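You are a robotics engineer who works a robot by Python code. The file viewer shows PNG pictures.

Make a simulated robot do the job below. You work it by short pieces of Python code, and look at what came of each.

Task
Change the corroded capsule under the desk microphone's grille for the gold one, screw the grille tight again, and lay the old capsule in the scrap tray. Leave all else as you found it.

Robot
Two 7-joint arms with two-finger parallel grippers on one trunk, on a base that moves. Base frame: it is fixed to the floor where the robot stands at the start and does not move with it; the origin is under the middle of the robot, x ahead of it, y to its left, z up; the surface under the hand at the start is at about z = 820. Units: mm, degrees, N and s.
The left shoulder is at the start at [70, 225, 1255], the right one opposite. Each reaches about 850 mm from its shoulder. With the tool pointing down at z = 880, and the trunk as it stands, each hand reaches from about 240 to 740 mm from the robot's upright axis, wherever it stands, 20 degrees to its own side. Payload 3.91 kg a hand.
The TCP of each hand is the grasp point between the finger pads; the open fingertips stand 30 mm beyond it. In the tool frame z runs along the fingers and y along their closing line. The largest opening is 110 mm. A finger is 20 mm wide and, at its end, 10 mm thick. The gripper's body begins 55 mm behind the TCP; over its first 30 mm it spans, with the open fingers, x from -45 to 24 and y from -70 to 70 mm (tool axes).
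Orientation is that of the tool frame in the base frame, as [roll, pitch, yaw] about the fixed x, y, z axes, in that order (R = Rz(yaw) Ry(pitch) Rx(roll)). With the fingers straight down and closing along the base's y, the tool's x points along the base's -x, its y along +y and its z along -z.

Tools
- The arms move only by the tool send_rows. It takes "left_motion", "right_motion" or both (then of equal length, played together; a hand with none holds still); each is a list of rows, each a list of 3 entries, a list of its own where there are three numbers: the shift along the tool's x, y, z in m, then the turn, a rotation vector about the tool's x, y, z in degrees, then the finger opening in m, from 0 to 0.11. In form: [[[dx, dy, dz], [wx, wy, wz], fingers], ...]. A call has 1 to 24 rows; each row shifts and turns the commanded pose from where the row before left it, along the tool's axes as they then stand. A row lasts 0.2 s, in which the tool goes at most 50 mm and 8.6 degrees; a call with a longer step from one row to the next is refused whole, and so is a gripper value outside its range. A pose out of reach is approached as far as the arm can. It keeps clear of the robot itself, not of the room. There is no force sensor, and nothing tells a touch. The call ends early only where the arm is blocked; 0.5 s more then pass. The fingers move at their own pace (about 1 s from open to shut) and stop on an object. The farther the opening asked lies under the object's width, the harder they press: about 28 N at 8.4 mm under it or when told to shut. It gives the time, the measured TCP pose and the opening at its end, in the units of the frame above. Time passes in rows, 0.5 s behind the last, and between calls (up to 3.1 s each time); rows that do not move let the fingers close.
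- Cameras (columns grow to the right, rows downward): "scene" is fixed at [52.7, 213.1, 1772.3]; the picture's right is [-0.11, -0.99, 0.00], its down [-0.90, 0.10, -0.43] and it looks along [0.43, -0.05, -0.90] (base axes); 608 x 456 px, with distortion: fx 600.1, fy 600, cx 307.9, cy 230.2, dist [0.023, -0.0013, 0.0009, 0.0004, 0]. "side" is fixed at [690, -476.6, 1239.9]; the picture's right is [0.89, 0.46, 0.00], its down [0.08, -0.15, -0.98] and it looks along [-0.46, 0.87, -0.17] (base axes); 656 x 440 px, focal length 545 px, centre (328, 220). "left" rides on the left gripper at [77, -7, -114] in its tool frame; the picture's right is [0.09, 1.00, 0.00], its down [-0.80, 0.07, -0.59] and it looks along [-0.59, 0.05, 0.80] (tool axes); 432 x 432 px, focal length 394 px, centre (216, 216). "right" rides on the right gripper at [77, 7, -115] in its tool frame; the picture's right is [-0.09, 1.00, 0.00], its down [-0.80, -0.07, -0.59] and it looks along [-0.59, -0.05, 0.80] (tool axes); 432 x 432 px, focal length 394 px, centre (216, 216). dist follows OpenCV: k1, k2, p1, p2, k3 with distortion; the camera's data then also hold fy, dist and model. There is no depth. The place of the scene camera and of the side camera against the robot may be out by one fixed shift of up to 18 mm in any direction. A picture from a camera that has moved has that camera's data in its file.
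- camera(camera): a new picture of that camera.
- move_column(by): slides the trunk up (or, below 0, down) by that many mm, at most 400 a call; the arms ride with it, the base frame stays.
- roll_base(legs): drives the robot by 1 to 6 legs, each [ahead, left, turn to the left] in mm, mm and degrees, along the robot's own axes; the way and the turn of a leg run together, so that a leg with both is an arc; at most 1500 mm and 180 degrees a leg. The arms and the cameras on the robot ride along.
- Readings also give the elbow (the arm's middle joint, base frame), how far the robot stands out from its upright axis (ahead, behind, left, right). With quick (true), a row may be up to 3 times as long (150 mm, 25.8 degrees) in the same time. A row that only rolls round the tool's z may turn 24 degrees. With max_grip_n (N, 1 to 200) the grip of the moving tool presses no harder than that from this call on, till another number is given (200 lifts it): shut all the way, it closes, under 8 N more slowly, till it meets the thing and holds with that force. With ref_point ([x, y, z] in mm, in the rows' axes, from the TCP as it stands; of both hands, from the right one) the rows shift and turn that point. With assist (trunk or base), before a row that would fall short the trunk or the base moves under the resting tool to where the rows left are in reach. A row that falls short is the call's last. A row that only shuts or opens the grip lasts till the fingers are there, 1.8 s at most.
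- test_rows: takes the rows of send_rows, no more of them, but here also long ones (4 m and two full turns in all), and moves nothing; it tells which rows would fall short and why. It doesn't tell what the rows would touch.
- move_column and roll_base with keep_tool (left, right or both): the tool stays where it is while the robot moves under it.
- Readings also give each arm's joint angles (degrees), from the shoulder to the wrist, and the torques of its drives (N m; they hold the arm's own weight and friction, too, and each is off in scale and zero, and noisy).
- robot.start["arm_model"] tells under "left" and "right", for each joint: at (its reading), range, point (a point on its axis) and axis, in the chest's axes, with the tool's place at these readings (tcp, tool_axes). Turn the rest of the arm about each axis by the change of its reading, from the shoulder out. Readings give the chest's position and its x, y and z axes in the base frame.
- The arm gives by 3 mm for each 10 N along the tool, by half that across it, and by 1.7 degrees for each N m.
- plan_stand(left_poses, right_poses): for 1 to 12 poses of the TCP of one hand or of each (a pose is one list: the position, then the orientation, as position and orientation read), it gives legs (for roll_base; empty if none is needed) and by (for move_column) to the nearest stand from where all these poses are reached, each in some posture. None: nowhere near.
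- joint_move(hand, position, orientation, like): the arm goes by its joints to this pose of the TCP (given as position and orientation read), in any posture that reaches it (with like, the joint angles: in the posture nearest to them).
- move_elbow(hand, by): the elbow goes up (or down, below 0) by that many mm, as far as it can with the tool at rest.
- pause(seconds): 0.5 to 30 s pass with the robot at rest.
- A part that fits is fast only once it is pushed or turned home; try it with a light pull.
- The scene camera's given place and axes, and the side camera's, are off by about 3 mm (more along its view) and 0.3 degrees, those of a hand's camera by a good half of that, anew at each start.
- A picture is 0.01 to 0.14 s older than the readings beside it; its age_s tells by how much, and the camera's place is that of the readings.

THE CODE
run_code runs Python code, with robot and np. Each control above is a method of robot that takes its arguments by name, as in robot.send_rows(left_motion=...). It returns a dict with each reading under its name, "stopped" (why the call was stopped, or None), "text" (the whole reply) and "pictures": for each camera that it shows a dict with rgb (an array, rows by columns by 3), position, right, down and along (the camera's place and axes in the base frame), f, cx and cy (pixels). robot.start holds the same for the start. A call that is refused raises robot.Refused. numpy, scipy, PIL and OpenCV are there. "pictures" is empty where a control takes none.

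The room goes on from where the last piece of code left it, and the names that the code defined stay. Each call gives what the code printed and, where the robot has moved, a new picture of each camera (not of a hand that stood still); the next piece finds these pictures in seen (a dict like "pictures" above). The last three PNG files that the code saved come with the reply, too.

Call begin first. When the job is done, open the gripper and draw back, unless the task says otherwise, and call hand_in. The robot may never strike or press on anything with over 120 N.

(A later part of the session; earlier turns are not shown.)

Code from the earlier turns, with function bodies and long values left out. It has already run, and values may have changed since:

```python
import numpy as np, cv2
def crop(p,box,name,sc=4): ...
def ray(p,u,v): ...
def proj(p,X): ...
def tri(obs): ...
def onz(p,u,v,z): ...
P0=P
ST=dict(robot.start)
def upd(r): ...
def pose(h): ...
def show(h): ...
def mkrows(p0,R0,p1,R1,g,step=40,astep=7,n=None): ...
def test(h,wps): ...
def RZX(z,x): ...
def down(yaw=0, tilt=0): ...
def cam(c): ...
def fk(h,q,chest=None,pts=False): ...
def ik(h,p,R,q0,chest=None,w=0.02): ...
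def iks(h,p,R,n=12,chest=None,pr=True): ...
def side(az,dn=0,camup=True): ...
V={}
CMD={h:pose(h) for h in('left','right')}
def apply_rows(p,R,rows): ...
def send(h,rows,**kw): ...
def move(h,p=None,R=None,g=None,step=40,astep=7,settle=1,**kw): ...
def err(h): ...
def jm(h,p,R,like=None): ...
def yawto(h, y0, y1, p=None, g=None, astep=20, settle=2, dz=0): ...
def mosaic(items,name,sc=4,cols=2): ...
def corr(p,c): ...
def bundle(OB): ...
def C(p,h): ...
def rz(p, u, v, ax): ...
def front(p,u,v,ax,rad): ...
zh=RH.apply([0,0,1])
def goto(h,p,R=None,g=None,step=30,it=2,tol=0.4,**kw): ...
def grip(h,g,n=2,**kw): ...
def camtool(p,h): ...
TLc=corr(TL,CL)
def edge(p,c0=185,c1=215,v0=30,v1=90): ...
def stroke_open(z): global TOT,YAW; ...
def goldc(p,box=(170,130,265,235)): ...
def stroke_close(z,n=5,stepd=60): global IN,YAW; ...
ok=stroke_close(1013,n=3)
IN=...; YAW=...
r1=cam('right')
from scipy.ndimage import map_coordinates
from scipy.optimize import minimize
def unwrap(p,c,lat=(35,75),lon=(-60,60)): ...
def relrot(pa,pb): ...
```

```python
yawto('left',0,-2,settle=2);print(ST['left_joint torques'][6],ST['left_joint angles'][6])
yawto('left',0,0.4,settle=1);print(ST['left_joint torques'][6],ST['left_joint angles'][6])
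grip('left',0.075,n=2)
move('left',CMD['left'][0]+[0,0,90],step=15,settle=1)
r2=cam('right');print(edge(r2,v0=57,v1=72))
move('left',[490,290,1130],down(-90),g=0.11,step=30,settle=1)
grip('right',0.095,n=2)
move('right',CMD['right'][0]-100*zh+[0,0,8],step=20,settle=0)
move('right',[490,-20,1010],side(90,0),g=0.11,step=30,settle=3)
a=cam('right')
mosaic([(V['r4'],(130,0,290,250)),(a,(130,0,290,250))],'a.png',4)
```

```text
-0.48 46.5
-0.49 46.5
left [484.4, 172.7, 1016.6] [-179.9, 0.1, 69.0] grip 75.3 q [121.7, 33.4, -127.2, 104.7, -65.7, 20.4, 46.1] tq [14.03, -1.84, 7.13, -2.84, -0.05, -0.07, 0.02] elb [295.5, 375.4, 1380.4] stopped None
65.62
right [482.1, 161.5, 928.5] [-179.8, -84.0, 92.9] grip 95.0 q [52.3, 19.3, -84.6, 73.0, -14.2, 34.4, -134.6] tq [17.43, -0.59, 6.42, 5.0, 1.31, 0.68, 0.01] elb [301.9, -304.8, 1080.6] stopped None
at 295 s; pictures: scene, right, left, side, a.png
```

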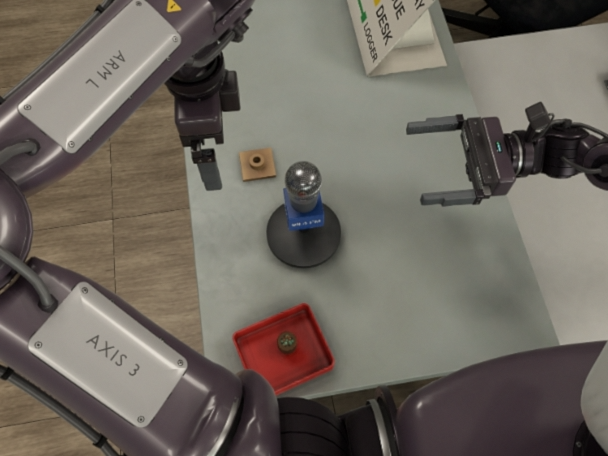

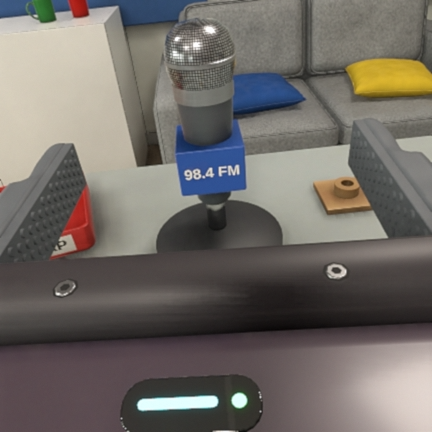

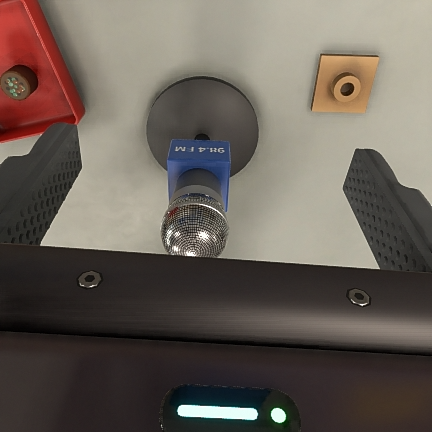

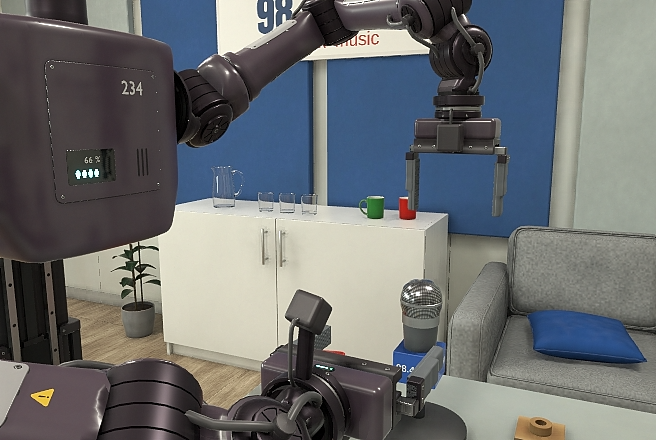

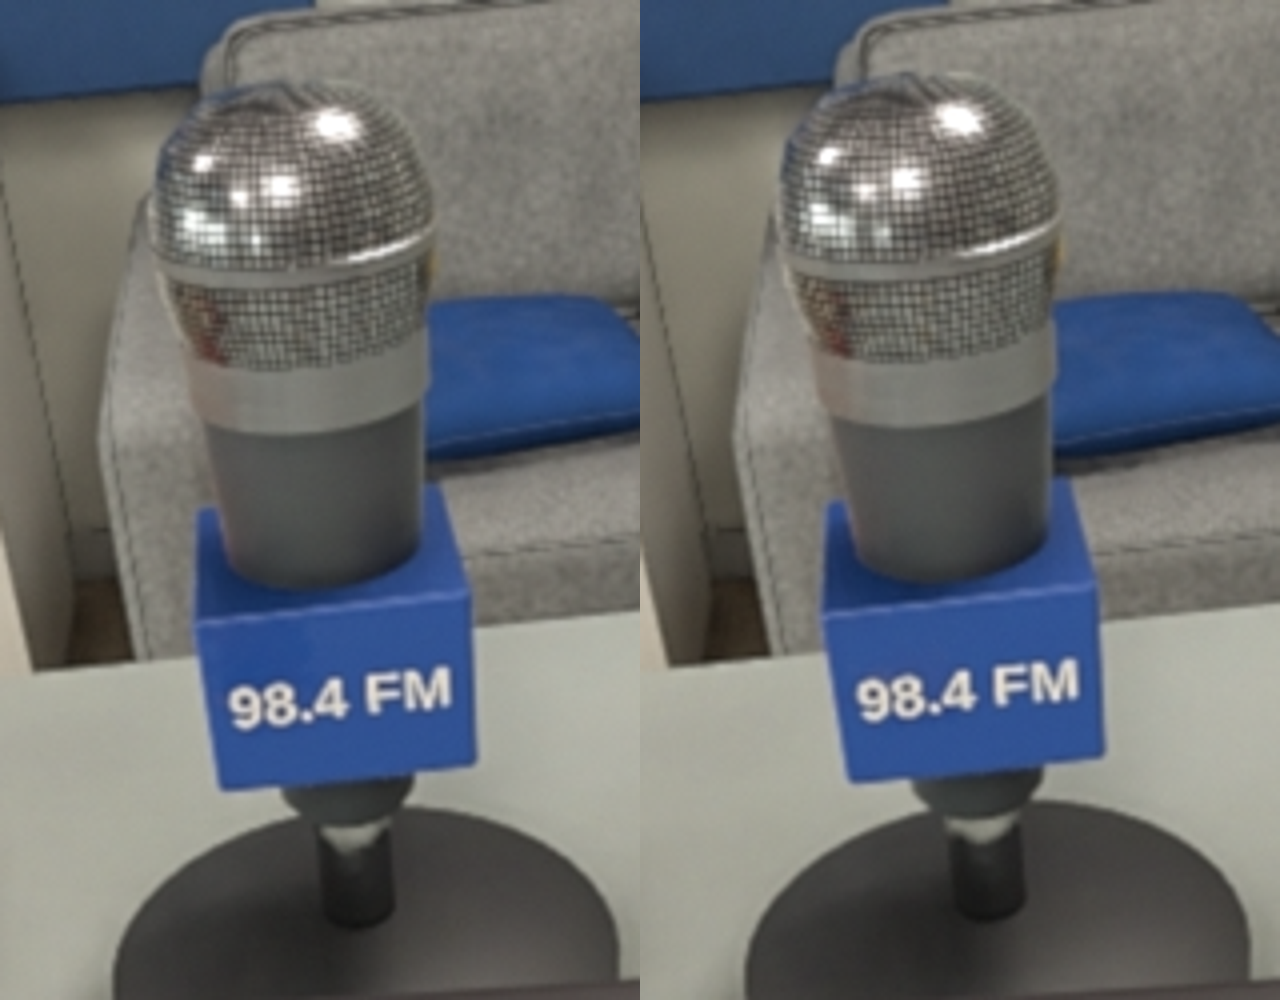

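```python
move('right',[440,-200,1050],side(80,5),step=35,settle=1)
move('left',[480,330,1130],step=30,settle=2)
upd(robot.pause(seconds=2))
a=cam('scene')
mosaic([(P0['scene'],(200,0,470,410)),(a,(200,0,470,410))],'a.png',2)
show('left');show('right')
```

```text
left [478.9, 330.9, 1133.3] [-179.8, 0.0, 89.9] grip 110.0 q [143.7, 48.6, -138.4, 98.6, -82.0, 31.2, 37.4] tq [11.82, -5.8, 7.32, -3.81, -0.02, -0.03, 0.05] elb [208.5, 439.5, 1412.4] stopped None
right [439.8, -200.7, 1048.0] [177.0, -85.1, 82.6] grip 110.0 q [40.9, 84.4, -69.1, 109.9, -2.1, 53.3, -120.3] tq [10.29, 8.85, 6.9, 2.6, 1.36, 0.47, 0.03] elb [105.7, -521.0, 1220.6] stopped None
at 301 s; pictures: scene, right, left, side, a.png
```

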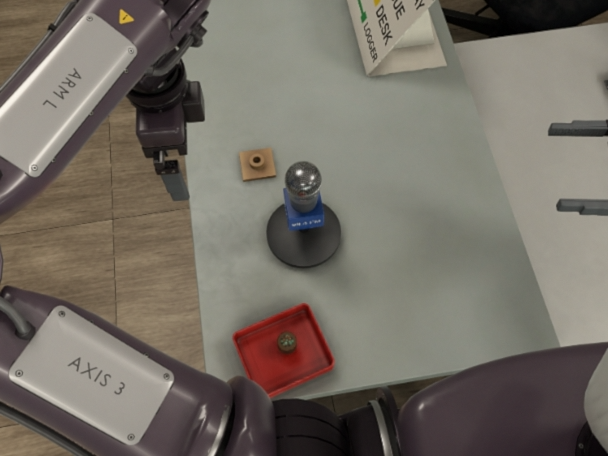

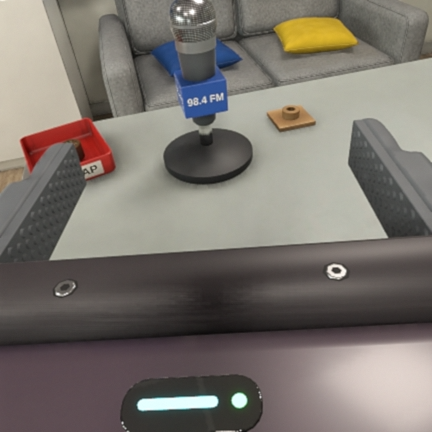

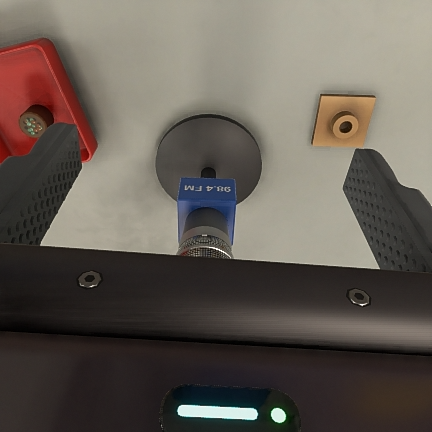

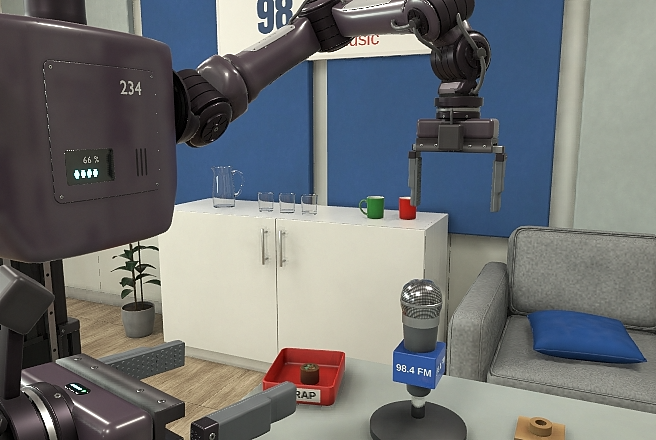

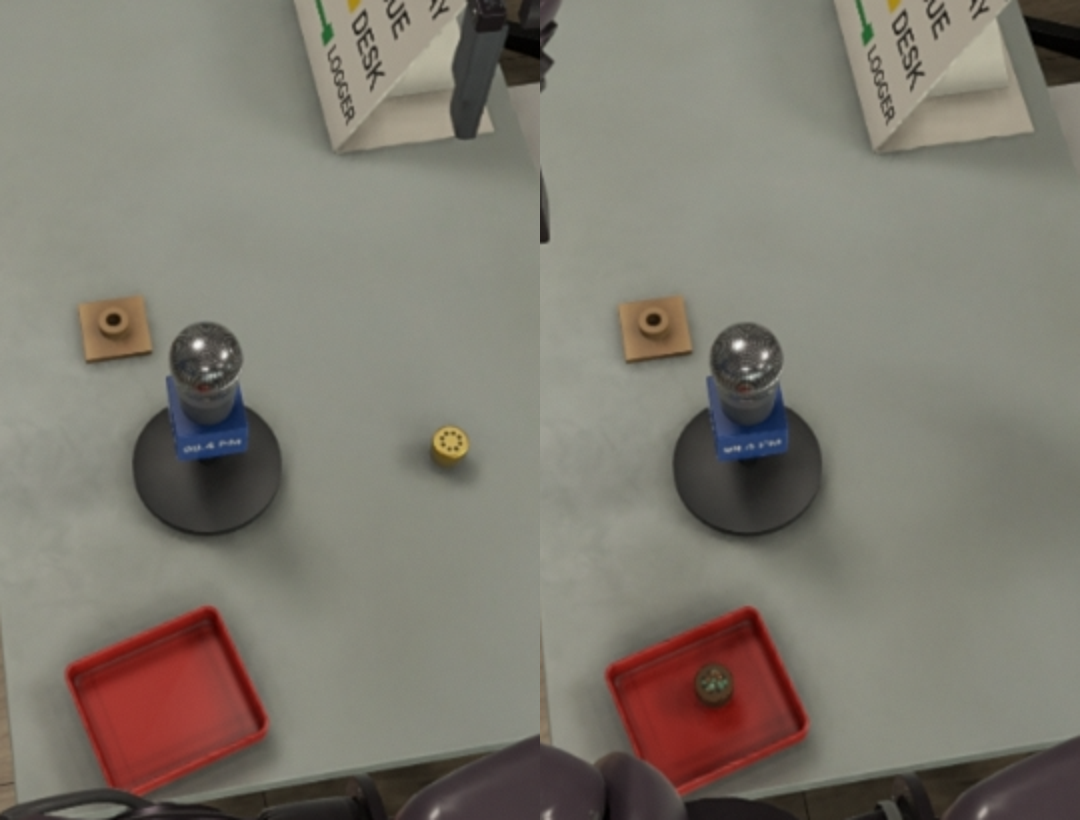

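Request:
hand_in()

```text
Handed in.
```

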